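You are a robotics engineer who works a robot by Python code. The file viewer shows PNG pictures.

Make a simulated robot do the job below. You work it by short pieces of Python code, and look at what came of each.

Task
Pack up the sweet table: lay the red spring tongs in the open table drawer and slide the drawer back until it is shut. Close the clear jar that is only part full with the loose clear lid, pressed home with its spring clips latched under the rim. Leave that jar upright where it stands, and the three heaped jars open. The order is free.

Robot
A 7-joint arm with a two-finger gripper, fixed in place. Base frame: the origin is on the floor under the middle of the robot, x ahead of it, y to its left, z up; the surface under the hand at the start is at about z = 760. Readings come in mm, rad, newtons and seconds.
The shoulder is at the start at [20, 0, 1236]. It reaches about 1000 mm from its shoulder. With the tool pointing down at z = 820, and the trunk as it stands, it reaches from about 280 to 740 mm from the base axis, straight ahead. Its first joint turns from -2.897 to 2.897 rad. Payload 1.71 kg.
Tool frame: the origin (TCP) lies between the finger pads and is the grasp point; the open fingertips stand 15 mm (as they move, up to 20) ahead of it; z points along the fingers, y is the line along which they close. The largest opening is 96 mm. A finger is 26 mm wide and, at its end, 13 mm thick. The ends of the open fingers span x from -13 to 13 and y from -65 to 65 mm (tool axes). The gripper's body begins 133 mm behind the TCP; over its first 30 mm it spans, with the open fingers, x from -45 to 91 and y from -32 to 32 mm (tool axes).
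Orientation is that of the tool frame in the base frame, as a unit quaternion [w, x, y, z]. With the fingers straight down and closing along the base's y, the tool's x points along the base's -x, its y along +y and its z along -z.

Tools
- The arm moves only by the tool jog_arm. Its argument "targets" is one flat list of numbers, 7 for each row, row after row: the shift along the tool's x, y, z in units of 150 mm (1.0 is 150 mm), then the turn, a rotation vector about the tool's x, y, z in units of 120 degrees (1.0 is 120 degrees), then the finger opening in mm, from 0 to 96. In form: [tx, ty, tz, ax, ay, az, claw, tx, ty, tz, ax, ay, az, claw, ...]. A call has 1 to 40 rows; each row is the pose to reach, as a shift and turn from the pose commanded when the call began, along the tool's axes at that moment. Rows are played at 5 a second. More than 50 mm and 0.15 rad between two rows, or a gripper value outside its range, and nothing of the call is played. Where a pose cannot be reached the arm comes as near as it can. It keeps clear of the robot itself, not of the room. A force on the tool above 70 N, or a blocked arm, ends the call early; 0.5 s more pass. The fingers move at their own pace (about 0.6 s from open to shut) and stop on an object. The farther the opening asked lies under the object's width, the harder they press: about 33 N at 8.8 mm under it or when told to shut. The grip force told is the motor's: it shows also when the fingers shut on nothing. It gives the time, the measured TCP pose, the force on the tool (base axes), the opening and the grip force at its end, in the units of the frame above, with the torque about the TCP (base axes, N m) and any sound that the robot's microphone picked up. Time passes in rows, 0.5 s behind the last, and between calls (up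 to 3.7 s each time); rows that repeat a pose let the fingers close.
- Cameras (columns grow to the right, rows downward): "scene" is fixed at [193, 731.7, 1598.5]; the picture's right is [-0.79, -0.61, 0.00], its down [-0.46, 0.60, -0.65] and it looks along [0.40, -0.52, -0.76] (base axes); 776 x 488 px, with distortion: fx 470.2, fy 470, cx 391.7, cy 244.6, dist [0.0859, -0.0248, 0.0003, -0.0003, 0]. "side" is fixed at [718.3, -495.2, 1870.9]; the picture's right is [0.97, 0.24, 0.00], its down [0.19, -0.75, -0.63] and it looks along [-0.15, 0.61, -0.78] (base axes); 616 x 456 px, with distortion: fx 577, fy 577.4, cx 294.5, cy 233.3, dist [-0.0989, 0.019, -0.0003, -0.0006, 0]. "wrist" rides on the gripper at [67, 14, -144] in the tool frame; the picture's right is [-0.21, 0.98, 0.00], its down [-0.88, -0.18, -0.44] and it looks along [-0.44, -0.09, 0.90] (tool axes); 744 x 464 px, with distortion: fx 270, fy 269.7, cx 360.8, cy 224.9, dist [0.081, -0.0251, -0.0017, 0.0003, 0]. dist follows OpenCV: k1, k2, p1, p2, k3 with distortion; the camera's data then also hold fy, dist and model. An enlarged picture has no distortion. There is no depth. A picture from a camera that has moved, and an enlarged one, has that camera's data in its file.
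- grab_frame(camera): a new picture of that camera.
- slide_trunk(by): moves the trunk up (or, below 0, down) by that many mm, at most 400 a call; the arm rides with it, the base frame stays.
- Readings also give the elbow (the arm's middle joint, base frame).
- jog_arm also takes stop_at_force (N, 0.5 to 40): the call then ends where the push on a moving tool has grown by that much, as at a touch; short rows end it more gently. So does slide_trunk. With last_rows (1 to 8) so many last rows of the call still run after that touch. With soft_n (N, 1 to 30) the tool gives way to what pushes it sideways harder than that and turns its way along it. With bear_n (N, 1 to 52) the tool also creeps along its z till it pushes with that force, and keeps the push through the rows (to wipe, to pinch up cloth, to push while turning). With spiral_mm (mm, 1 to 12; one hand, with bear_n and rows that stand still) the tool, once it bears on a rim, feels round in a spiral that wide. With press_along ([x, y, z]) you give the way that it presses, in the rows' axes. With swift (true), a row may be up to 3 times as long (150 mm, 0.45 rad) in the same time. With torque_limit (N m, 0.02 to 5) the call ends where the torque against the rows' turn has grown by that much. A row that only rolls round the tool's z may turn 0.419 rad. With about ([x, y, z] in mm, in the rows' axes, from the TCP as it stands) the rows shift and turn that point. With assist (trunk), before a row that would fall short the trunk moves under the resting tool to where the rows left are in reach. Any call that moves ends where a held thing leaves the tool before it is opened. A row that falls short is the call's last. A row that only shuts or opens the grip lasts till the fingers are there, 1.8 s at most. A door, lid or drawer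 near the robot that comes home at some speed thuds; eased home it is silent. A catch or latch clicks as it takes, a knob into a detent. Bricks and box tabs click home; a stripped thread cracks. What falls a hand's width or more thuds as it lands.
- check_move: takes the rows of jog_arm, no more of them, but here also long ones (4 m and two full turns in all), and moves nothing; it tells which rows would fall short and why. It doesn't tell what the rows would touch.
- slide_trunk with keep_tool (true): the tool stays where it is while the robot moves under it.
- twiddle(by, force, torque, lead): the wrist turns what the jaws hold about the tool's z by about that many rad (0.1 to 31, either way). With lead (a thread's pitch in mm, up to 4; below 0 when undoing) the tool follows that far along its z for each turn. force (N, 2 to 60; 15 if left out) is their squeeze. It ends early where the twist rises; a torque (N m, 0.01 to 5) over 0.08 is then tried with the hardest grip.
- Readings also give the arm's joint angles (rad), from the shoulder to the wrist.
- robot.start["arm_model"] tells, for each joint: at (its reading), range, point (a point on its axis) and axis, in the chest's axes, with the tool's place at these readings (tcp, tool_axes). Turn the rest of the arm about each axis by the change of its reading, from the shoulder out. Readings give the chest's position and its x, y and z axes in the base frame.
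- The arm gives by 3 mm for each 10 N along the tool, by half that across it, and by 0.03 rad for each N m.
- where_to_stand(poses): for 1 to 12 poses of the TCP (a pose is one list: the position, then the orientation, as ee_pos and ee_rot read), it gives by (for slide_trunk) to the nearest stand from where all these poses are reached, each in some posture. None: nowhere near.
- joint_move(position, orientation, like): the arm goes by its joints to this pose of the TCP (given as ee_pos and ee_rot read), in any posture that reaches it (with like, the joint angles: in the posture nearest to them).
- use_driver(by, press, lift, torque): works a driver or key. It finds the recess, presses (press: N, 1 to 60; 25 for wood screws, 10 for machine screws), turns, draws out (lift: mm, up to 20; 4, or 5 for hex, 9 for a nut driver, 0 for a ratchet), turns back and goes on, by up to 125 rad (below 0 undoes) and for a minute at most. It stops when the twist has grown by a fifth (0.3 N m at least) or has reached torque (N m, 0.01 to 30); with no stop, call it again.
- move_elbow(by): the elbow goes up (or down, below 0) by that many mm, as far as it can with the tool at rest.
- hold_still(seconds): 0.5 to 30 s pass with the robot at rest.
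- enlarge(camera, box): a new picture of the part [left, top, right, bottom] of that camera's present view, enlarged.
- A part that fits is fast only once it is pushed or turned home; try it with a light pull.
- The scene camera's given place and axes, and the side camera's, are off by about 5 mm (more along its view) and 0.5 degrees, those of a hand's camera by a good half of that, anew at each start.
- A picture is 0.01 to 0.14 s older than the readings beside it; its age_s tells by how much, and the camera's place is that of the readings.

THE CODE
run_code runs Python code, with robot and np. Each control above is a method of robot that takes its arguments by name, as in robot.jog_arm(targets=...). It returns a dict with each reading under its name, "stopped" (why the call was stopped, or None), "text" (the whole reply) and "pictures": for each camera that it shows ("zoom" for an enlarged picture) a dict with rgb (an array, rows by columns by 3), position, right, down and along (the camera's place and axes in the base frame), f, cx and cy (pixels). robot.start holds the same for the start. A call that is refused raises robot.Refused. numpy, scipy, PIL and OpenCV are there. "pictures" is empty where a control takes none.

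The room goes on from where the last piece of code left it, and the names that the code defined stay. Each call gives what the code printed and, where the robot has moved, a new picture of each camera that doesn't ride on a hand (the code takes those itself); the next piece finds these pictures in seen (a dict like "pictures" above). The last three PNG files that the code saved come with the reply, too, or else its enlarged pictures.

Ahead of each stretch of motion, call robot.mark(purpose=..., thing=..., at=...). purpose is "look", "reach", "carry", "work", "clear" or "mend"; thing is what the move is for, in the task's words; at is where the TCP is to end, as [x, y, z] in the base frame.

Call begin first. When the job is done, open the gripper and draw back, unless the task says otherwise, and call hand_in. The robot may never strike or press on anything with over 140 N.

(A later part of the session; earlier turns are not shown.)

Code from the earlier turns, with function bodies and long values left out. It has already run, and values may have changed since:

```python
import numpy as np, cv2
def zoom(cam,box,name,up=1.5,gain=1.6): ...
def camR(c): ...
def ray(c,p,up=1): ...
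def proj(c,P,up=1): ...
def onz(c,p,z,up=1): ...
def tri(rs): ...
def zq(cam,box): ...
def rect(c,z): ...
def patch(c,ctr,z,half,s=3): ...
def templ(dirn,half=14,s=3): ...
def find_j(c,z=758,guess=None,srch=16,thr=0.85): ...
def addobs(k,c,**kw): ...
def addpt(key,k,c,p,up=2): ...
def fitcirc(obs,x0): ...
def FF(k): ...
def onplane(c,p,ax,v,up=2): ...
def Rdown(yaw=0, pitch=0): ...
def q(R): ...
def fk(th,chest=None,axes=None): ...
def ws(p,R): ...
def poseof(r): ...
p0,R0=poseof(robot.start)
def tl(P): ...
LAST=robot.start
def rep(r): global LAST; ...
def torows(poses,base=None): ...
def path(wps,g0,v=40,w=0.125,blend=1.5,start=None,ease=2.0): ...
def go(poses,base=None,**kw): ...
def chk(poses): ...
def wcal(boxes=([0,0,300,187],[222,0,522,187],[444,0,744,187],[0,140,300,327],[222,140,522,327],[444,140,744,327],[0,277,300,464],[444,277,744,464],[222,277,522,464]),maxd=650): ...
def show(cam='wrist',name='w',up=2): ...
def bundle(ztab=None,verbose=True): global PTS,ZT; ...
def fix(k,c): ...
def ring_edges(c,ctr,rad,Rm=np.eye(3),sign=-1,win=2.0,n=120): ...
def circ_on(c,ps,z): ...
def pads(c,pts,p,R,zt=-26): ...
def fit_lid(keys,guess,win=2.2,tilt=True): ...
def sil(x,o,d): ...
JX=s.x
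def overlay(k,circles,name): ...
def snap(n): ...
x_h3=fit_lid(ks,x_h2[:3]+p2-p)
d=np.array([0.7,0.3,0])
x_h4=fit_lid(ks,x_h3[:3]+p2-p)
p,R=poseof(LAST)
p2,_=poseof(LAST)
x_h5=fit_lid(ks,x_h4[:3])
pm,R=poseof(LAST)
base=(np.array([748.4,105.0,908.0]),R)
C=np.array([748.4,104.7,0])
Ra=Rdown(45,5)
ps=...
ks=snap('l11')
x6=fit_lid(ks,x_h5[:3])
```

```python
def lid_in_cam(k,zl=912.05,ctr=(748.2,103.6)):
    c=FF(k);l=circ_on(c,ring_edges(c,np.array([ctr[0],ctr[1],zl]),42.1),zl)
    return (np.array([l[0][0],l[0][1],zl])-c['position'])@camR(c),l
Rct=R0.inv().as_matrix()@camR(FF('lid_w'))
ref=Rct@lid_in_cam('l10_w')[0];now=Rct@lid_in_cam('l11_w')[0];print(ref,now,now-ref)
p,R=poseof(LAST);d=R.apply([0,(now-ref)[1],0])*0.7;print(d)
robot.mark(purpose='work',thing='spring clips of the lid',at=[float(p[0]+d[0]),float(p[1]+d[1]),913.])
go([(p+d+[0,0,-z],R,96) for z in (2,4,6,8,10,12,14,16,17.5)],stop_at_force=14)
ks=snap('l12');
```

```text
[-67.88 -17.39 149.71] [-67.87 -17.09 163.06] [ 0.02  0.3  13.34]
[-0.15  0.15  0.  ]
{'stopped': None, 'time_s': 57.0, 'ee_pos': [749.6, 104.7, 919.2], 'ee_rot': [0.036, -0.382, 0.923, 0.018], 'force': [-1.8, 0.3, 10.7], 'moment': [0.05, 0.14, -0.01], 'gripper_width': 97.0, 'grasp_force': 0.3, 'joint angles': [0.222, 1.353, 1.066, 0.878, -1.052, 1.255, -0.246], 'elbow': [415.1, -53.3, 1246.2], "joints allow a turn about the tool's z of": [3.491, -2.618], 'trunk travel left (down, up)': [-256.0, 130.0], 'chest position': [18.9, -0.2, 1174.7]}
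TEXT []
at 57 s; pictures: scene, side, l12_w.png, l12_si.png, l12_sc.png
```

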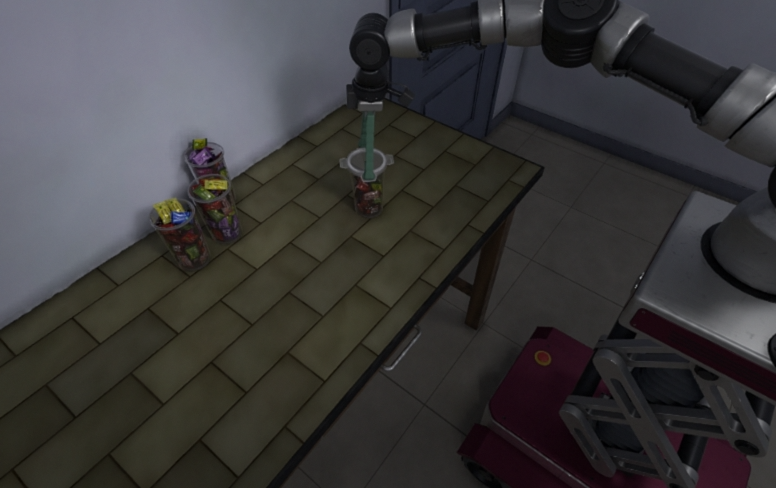

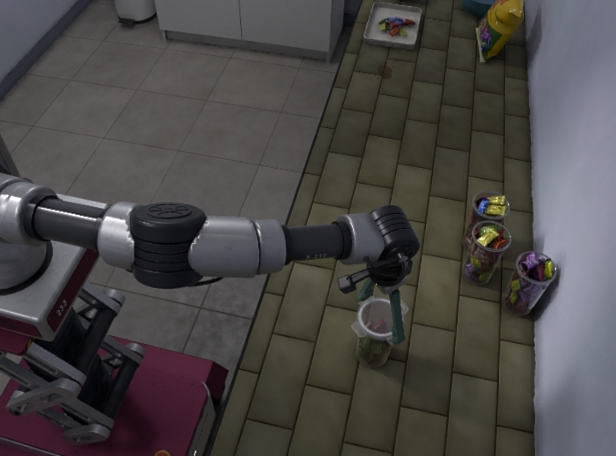

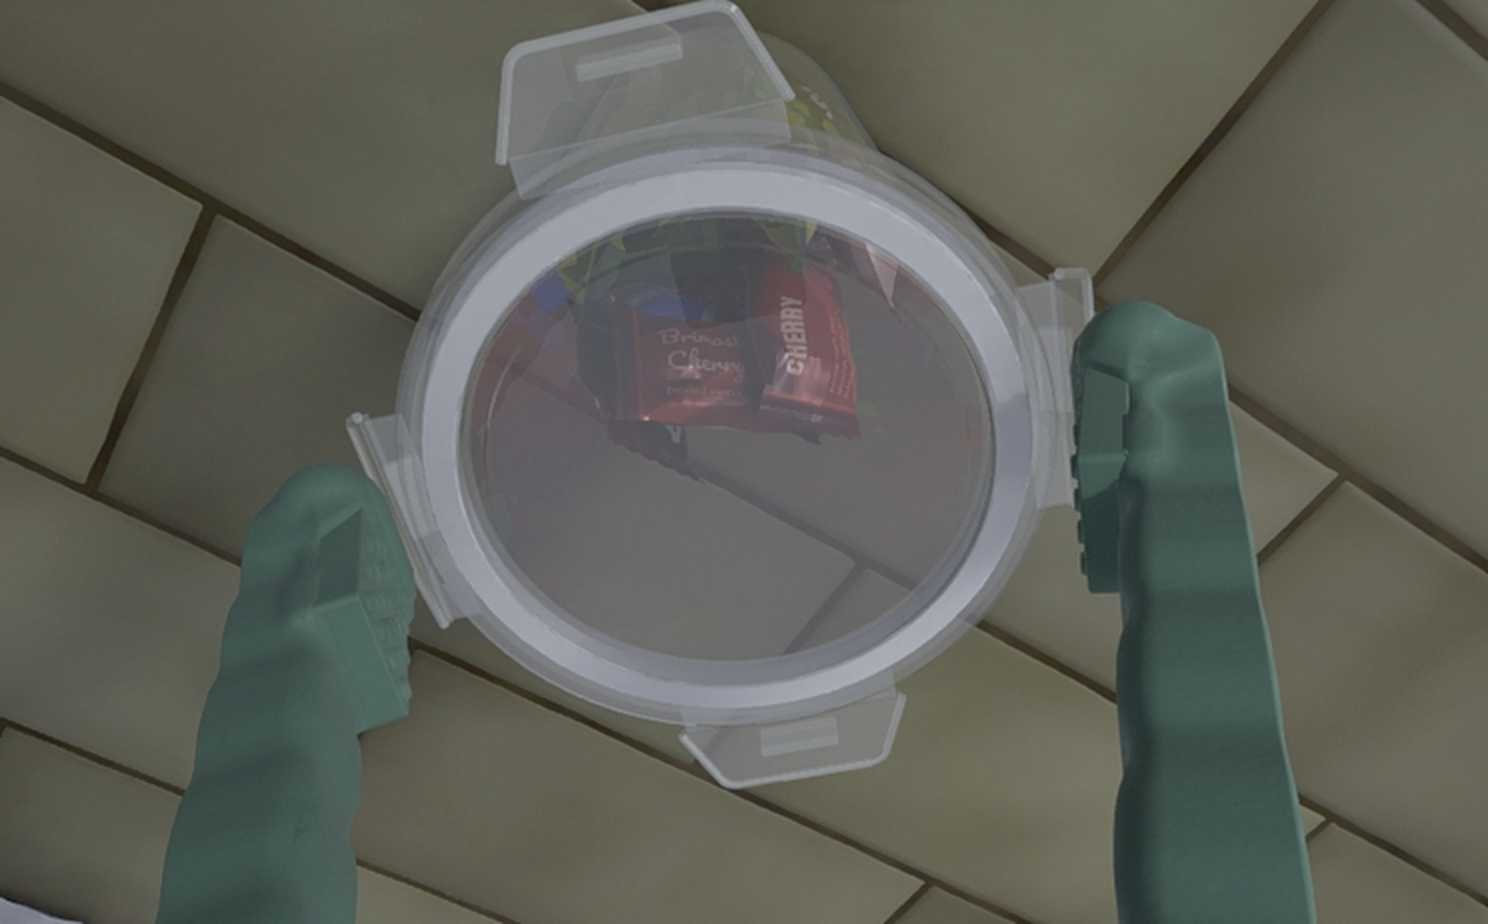

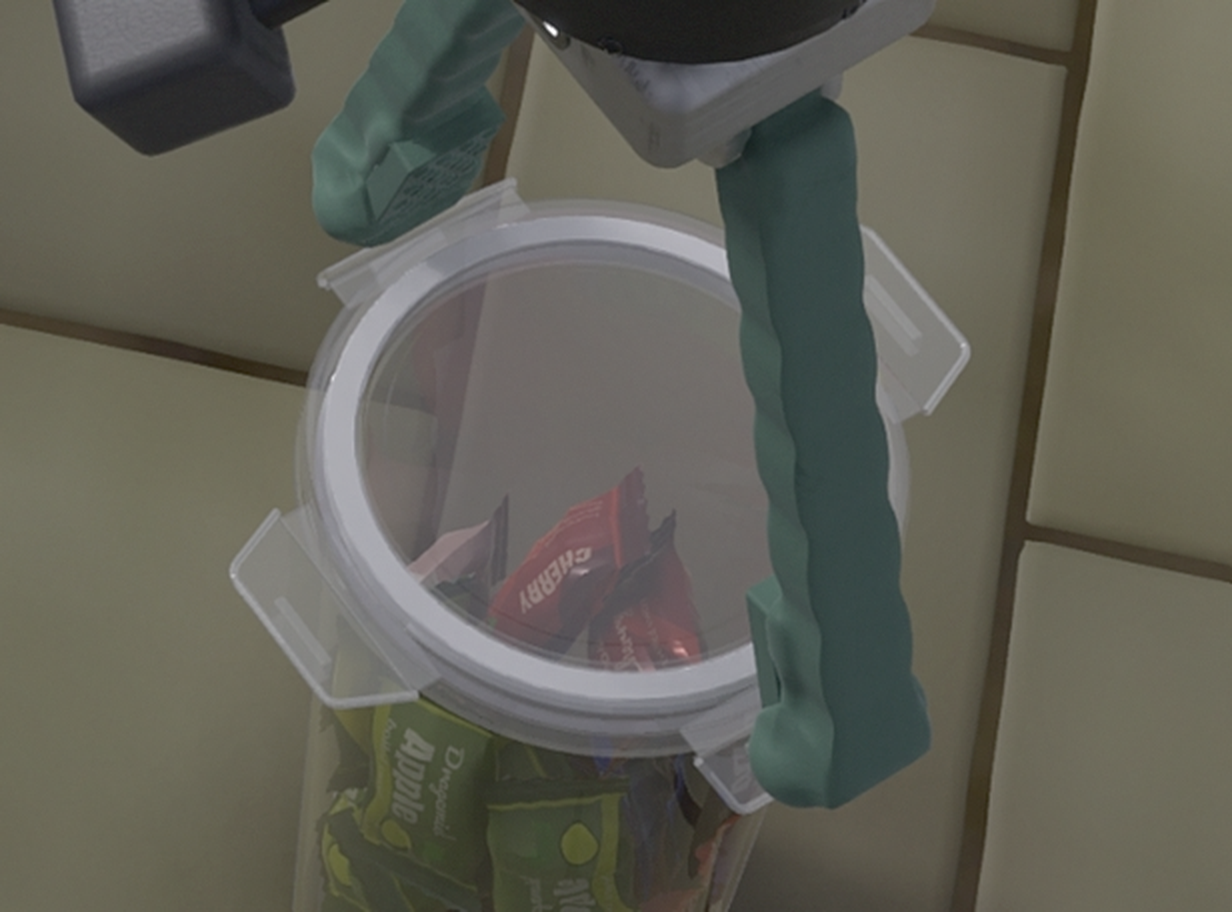

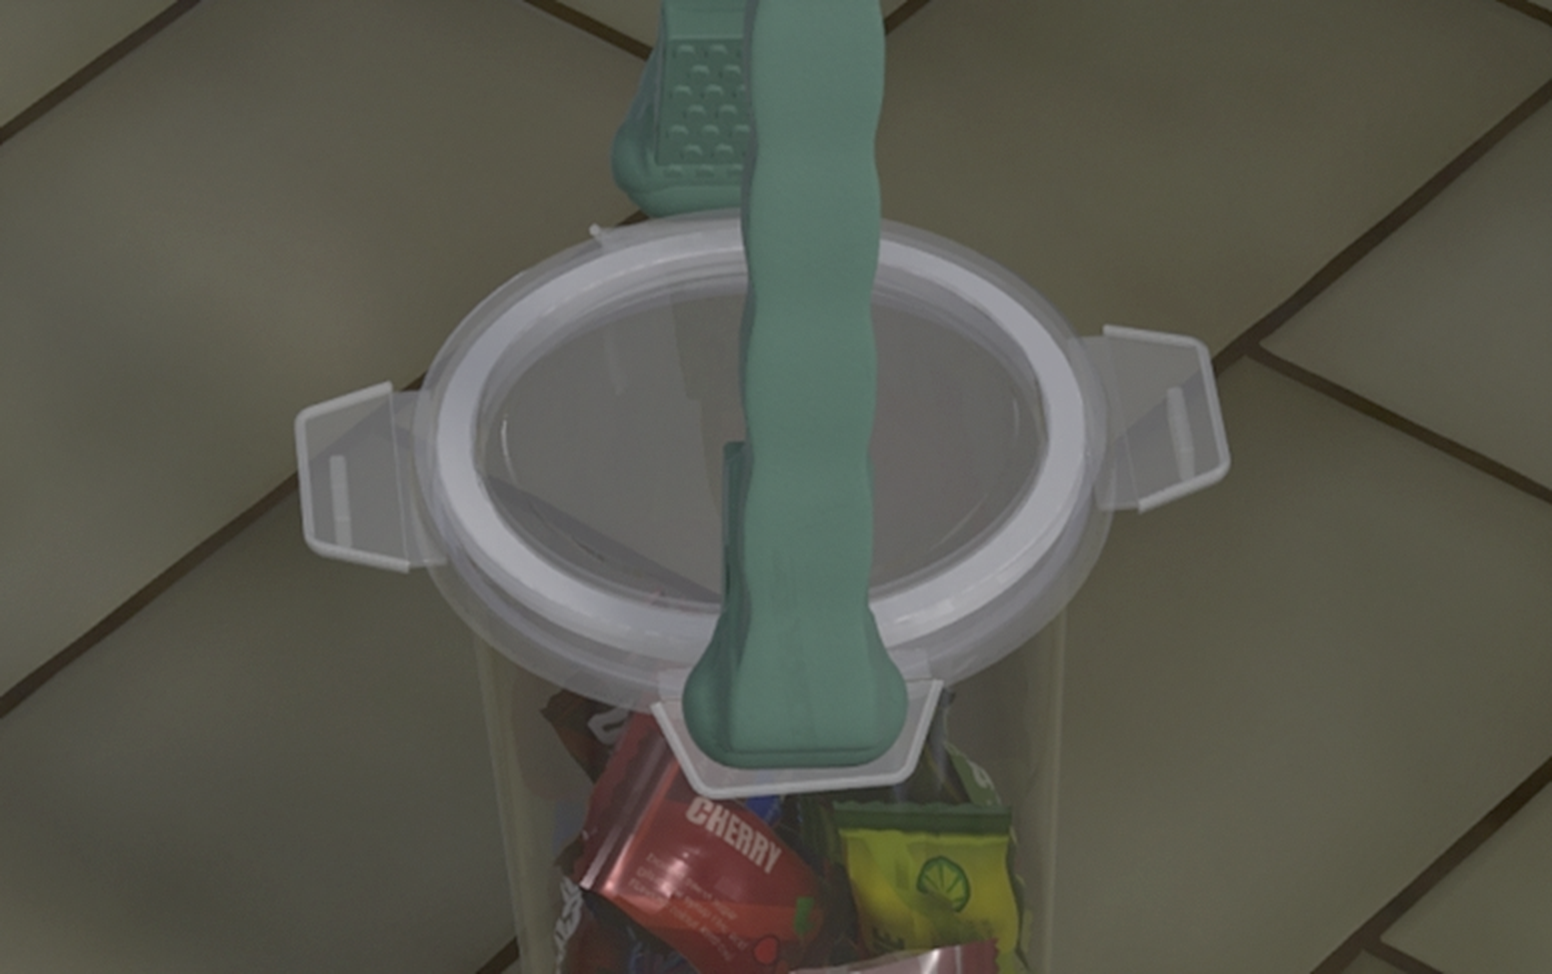

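```python
def flap_angle(k,px,az,side,ctr=(748.4,103.7),zh=909.6):
    c=FF(k);u=np.array([np.cos(np.radians(az)),np.sin(np.radians(az)),0]);t=np.array([-u[1],u[0],0])
    A=np.radians(np.arange(-10,115,0.5));P=np.r_[ctr,zh]+47.4*u+13*side*t+11.8*(np.outer(np.cos(A),u)-np.outer(np.sin(A),[0,0,1]))
    e=np.linalg.norm(proj(c,P,2)-px,axis=1);return np.degrees(A[e.argmin()]).round(1),e.min().round(1)
print(flap_angle('l12_w',(1085,272),135,1),flap_angle('l12_si',(743,809),-45,-1),flap_angle('l12_sc',(705,793),135,-1))
p,R=poseof(LAST)
go([(p+[-0.4,0,-z],R,96) for z in (2,4,6,7.5)],stop_at_force=20)
ks=snap('l13');
```

```text
(np.float64(59.5), np.float64(6.3)) (np.float64(52.5), np.float64(0.8)) (np.float64(47.0), np.float64(5.6))
{'stopped': None, 'time_s': 58.1, 'ee_pos': [749.5, 104.1, 919.4], 'ee_rot': [0.038, -0.382, 0.923, 0.02], 'force': [-2.1, 1.2, 25.8], 'moment': [0.09, 0.24, 0.05], 'gripper_width': 97.1, 'grasp_force': 0.4, 'joint angles': [0.222, 1.354, 1.065, 0.878, -1.049, 1.248, -0.248], 'elbow': [416.8, -52.8, 1245.2], "joints allow a turn about the tool's z of": [3.491, -2.618], 'trunk travel left (down, up)': [-256.0, 130.0], 'chest position': [16.5, -0.4, 1175.9]}
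TEXT []
at 58 s; pictures: scene, side, l13_w.png, l13_si.png, l13_sc.png
```

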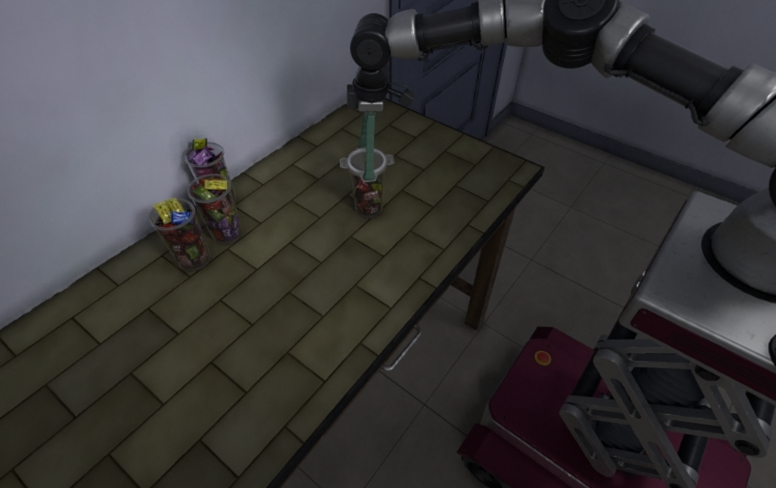

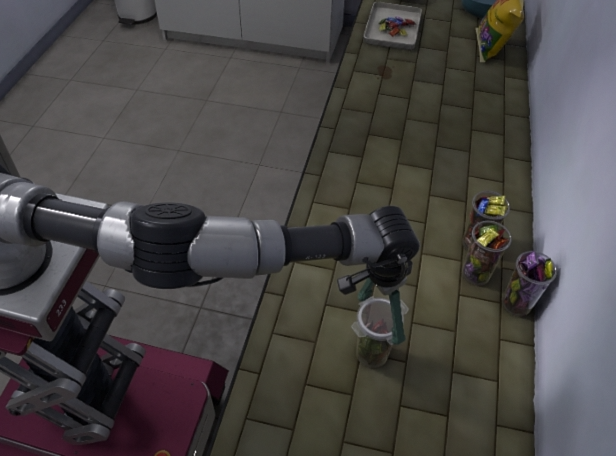

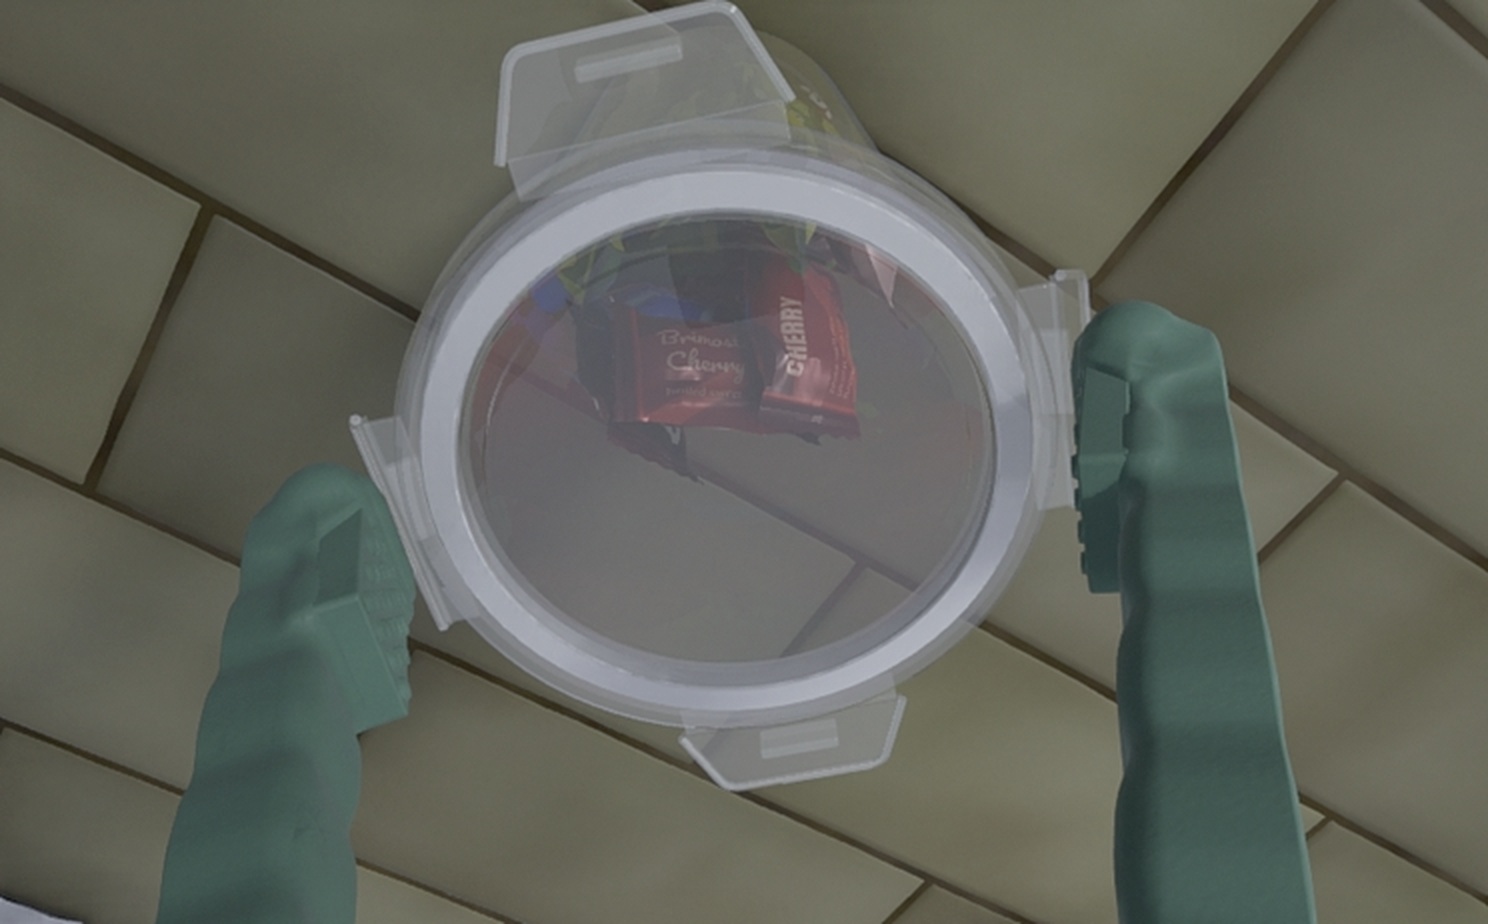

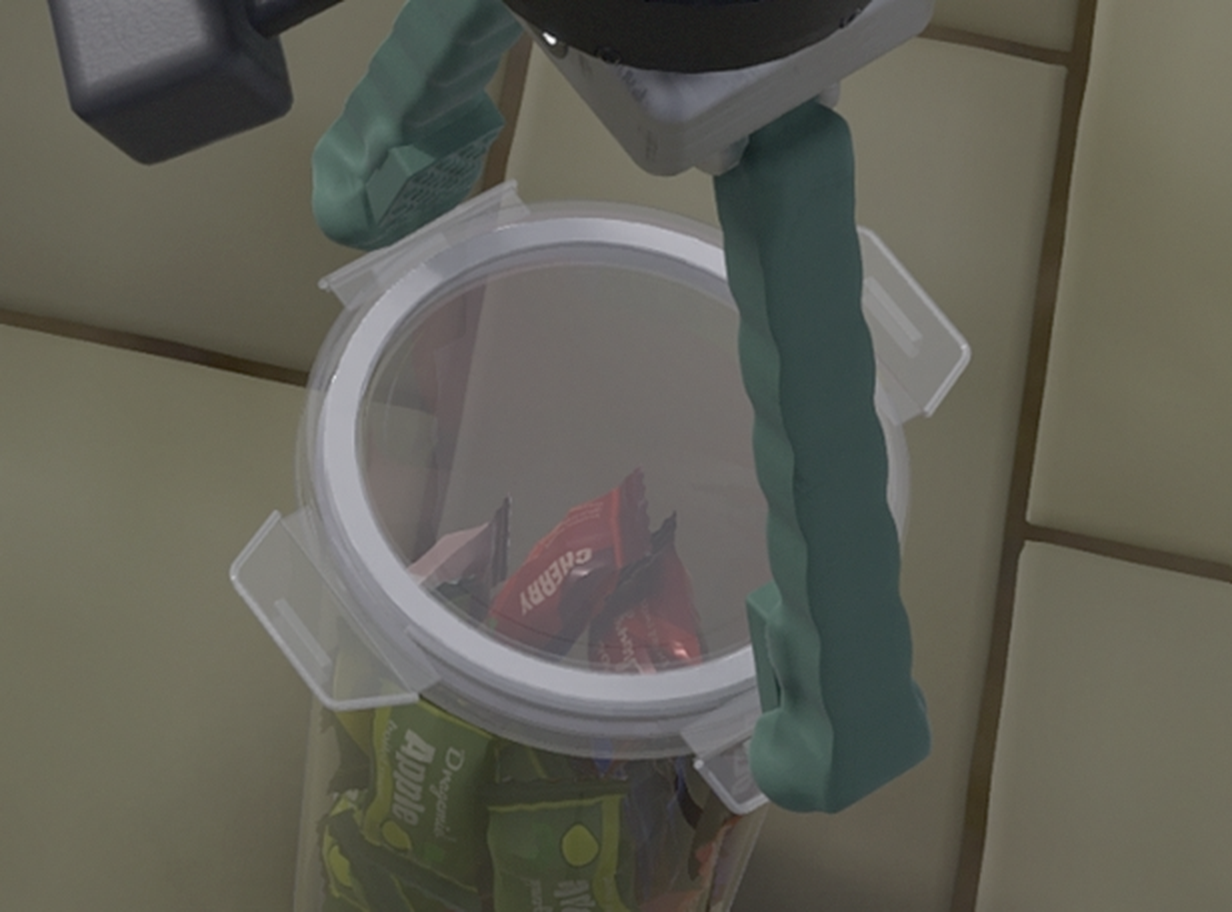

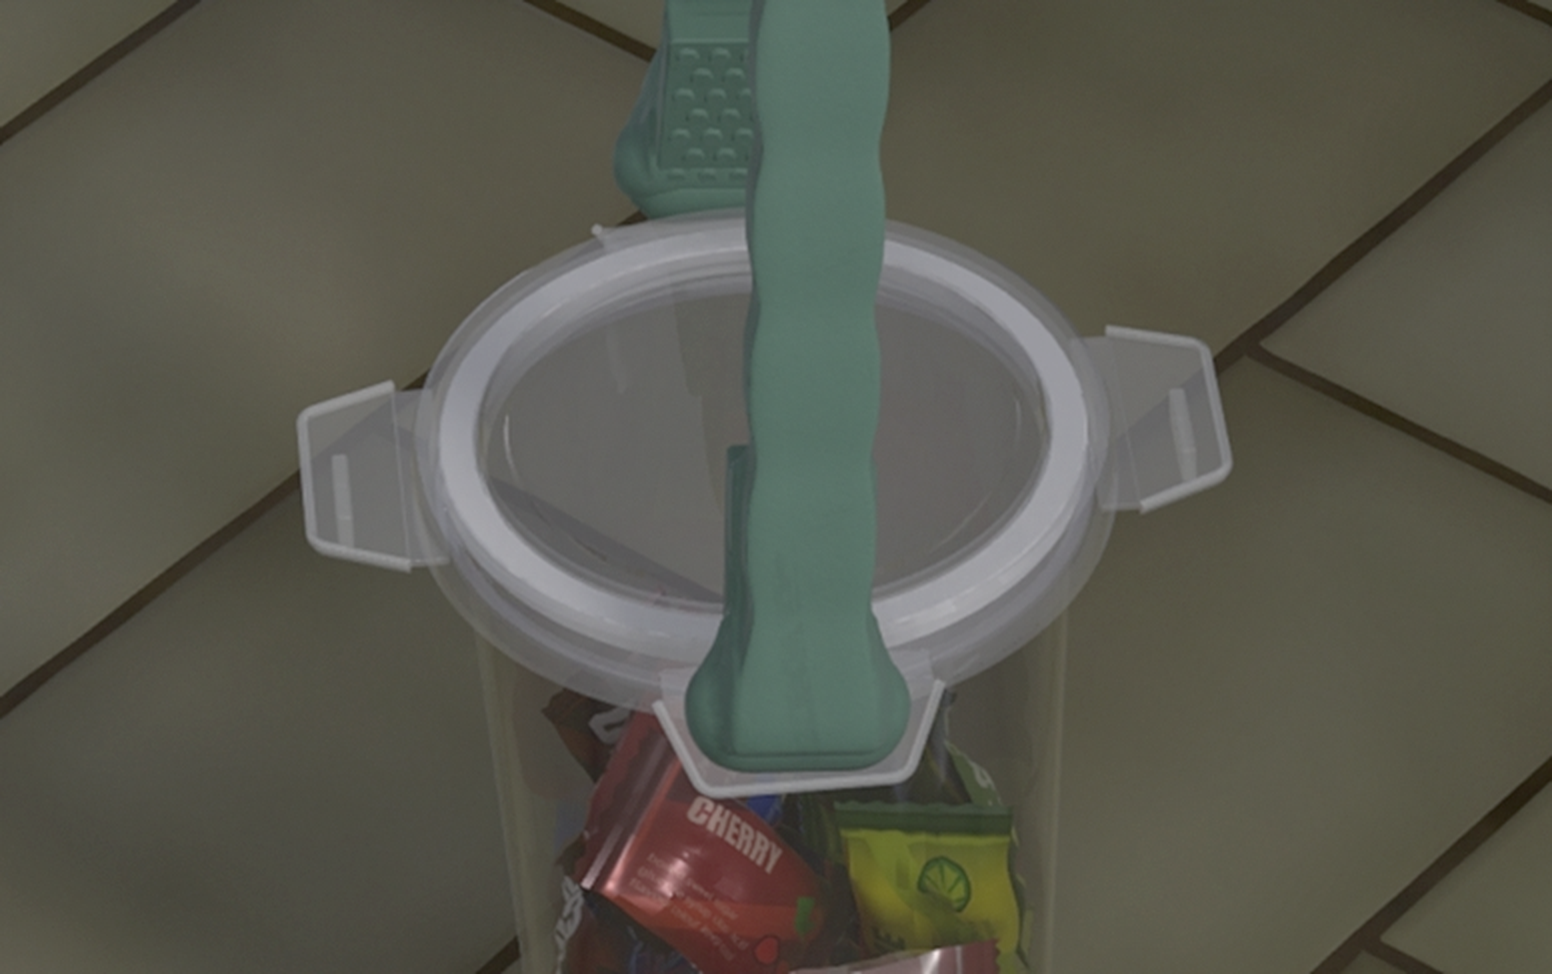

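```python
zoom('wrist',[245,195,315,262],'c1_w',2)
zoom('wrist',[410,160,480,235],'c2_w',2)
zoom('side',[350,282,385,310],'c3_si',2);
```

```text
c1_w {'position': array([ 684.6,   57.1, 1056.9]), 'right': array([-0.55,  0.84,  0.02]), 'down': array([0.72, 0.46, 0.52]), 'along': array([ 0.42,  0.3 , -0.86]), 'f': np.float64(1863.4), 'cx': np.float64(923.8), 'cy': np.float64(205.9), 'age_s': np.float64(0.042), 'rgb': (462, 744, 3)}
c2_w {'position': array([ 684.6,   57.1, 1056.9]), 'right': array([-0.55,  0.84,  0.02]), 'down': array([0.72, 0.46, 0.52]), 'along': array([ 0.42,  0.3 , -0.86]), 'f': np.float64(1672.8), 'cx': np.float64(-143.1), 'cy': np.float64(398.9), 'age_s': np.float64(0.042), 'rgb': (462, 744, 3)}
c3_si {'position': array([ 718.3, -495.2, 1870.9]), 'right': array([0.97, 0.24, 0.  ]), 'down': array([ 0.19, -0.75, -0.63]), 'along': array([-0.15,  0.61, -0.78]), 'f': np.float64(8344.7), 'cx': np.float64(-752.1), 'cy': np.float64(-681.5), 'age_s': np.float64(0.059), 'rgb': (456, 616, 3)}
at 58 s; pictures: c1_w.png, c2_w.png, c3_si.png
```

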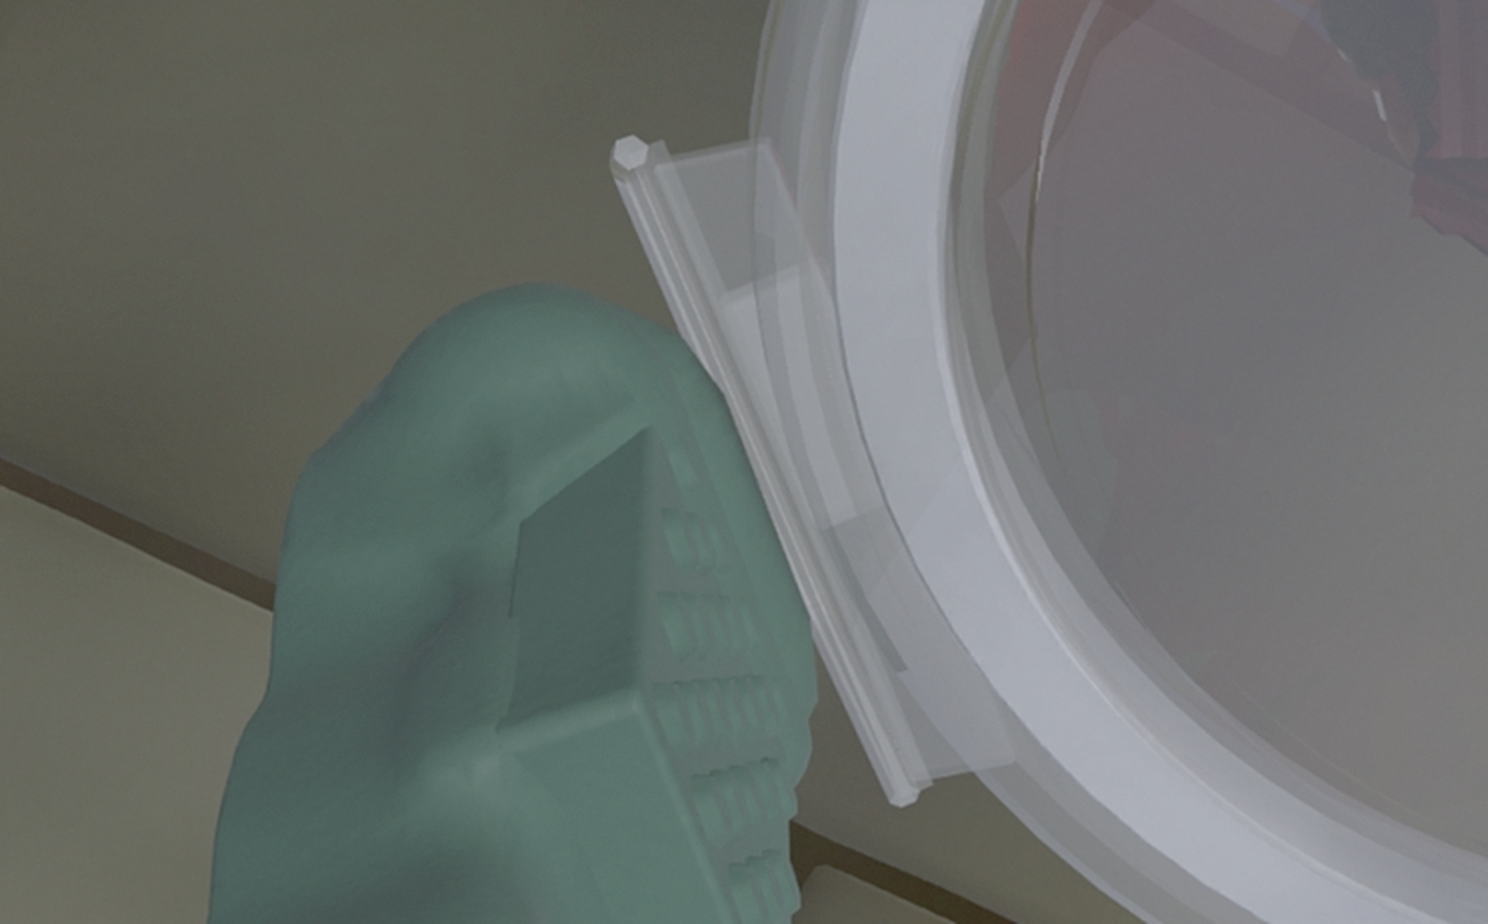

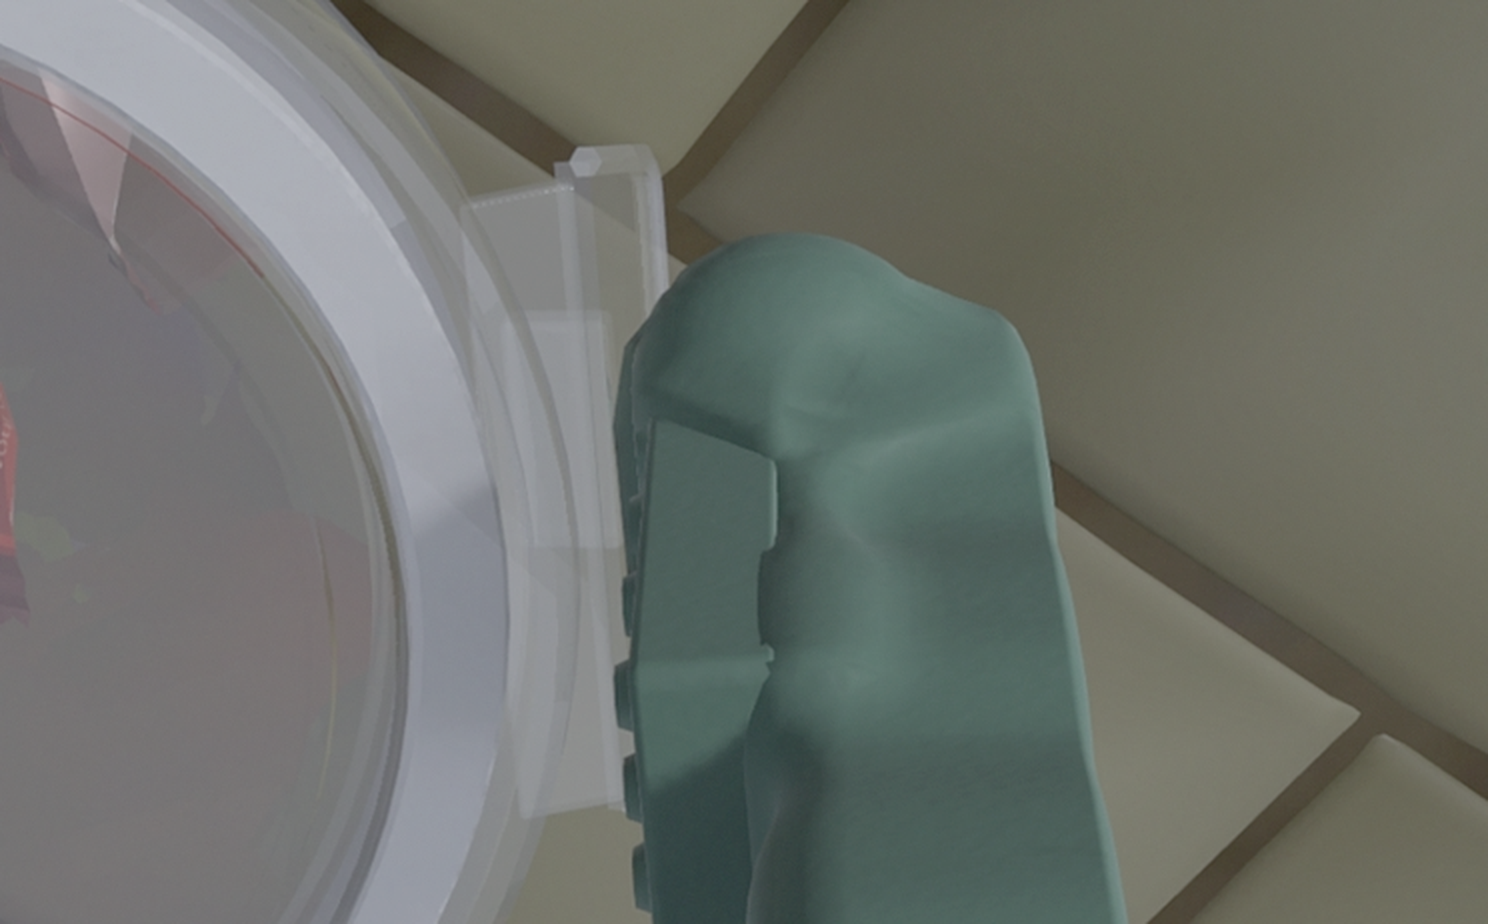

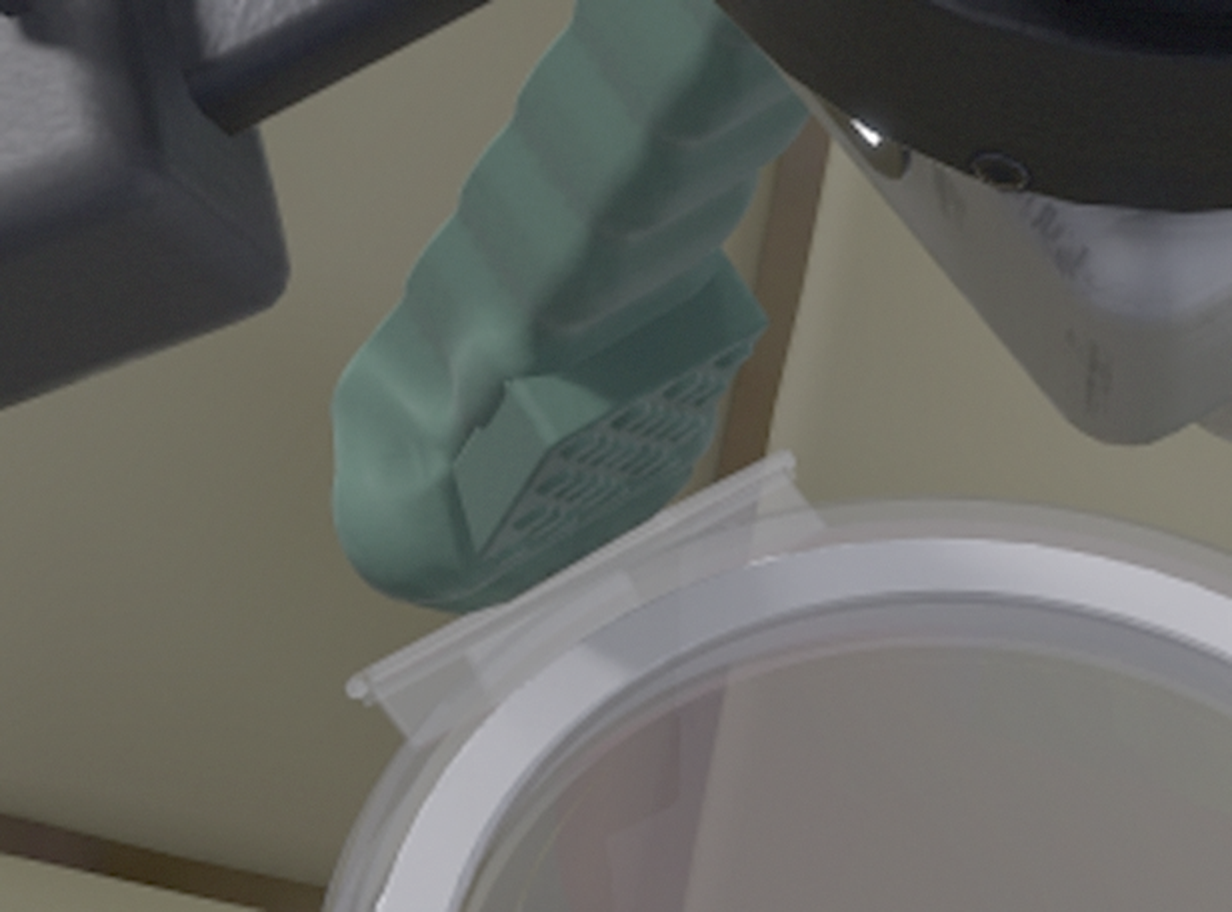

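```python
pm,R=poseof(LAST);base=(np.array([748.4,104.45,905.5]),Ra)
robot.mark(purpose='mend',thing='spring clips of the lid',at=[748.4,104.4,923.])
go([(np.array([748.4,104.45,z]),Ra,96) for z in (912,918,922.5,922.5,922.5)],base)
ks=snap('l14');
```

```text
{'stopped': None, 'time_s': 59.4, 'ee_pos': [749.4, 104.0, 924.6], 'ee_rot': [0.035, -0.382, 0.923, 0.017], 'force': [0.0, -0.3, -0.1], 'mean force': [0.23, -0.09, 0.54], 'moment': [0.0, 0.02, 0.01], 'gripper_width': 96.2, 'grasp_force': 0.0, 'joint angles': [0.225, 1.339, 1.058, 0.894, -1.042, 1.251, -0.243], 'elbow': [415.5, -53.5, 1251.7], "joints allow a turn about the tool's z of": [3.491, -2.618], 'trunk travel left (down, up)': [-256.0, 130.0], 'chest position': [20.1, 0.9, 1175.5]}
TEXT []
at 59 s; pictures: scene, side, l14_w.png, l14_si.png, l14_sc.png
```

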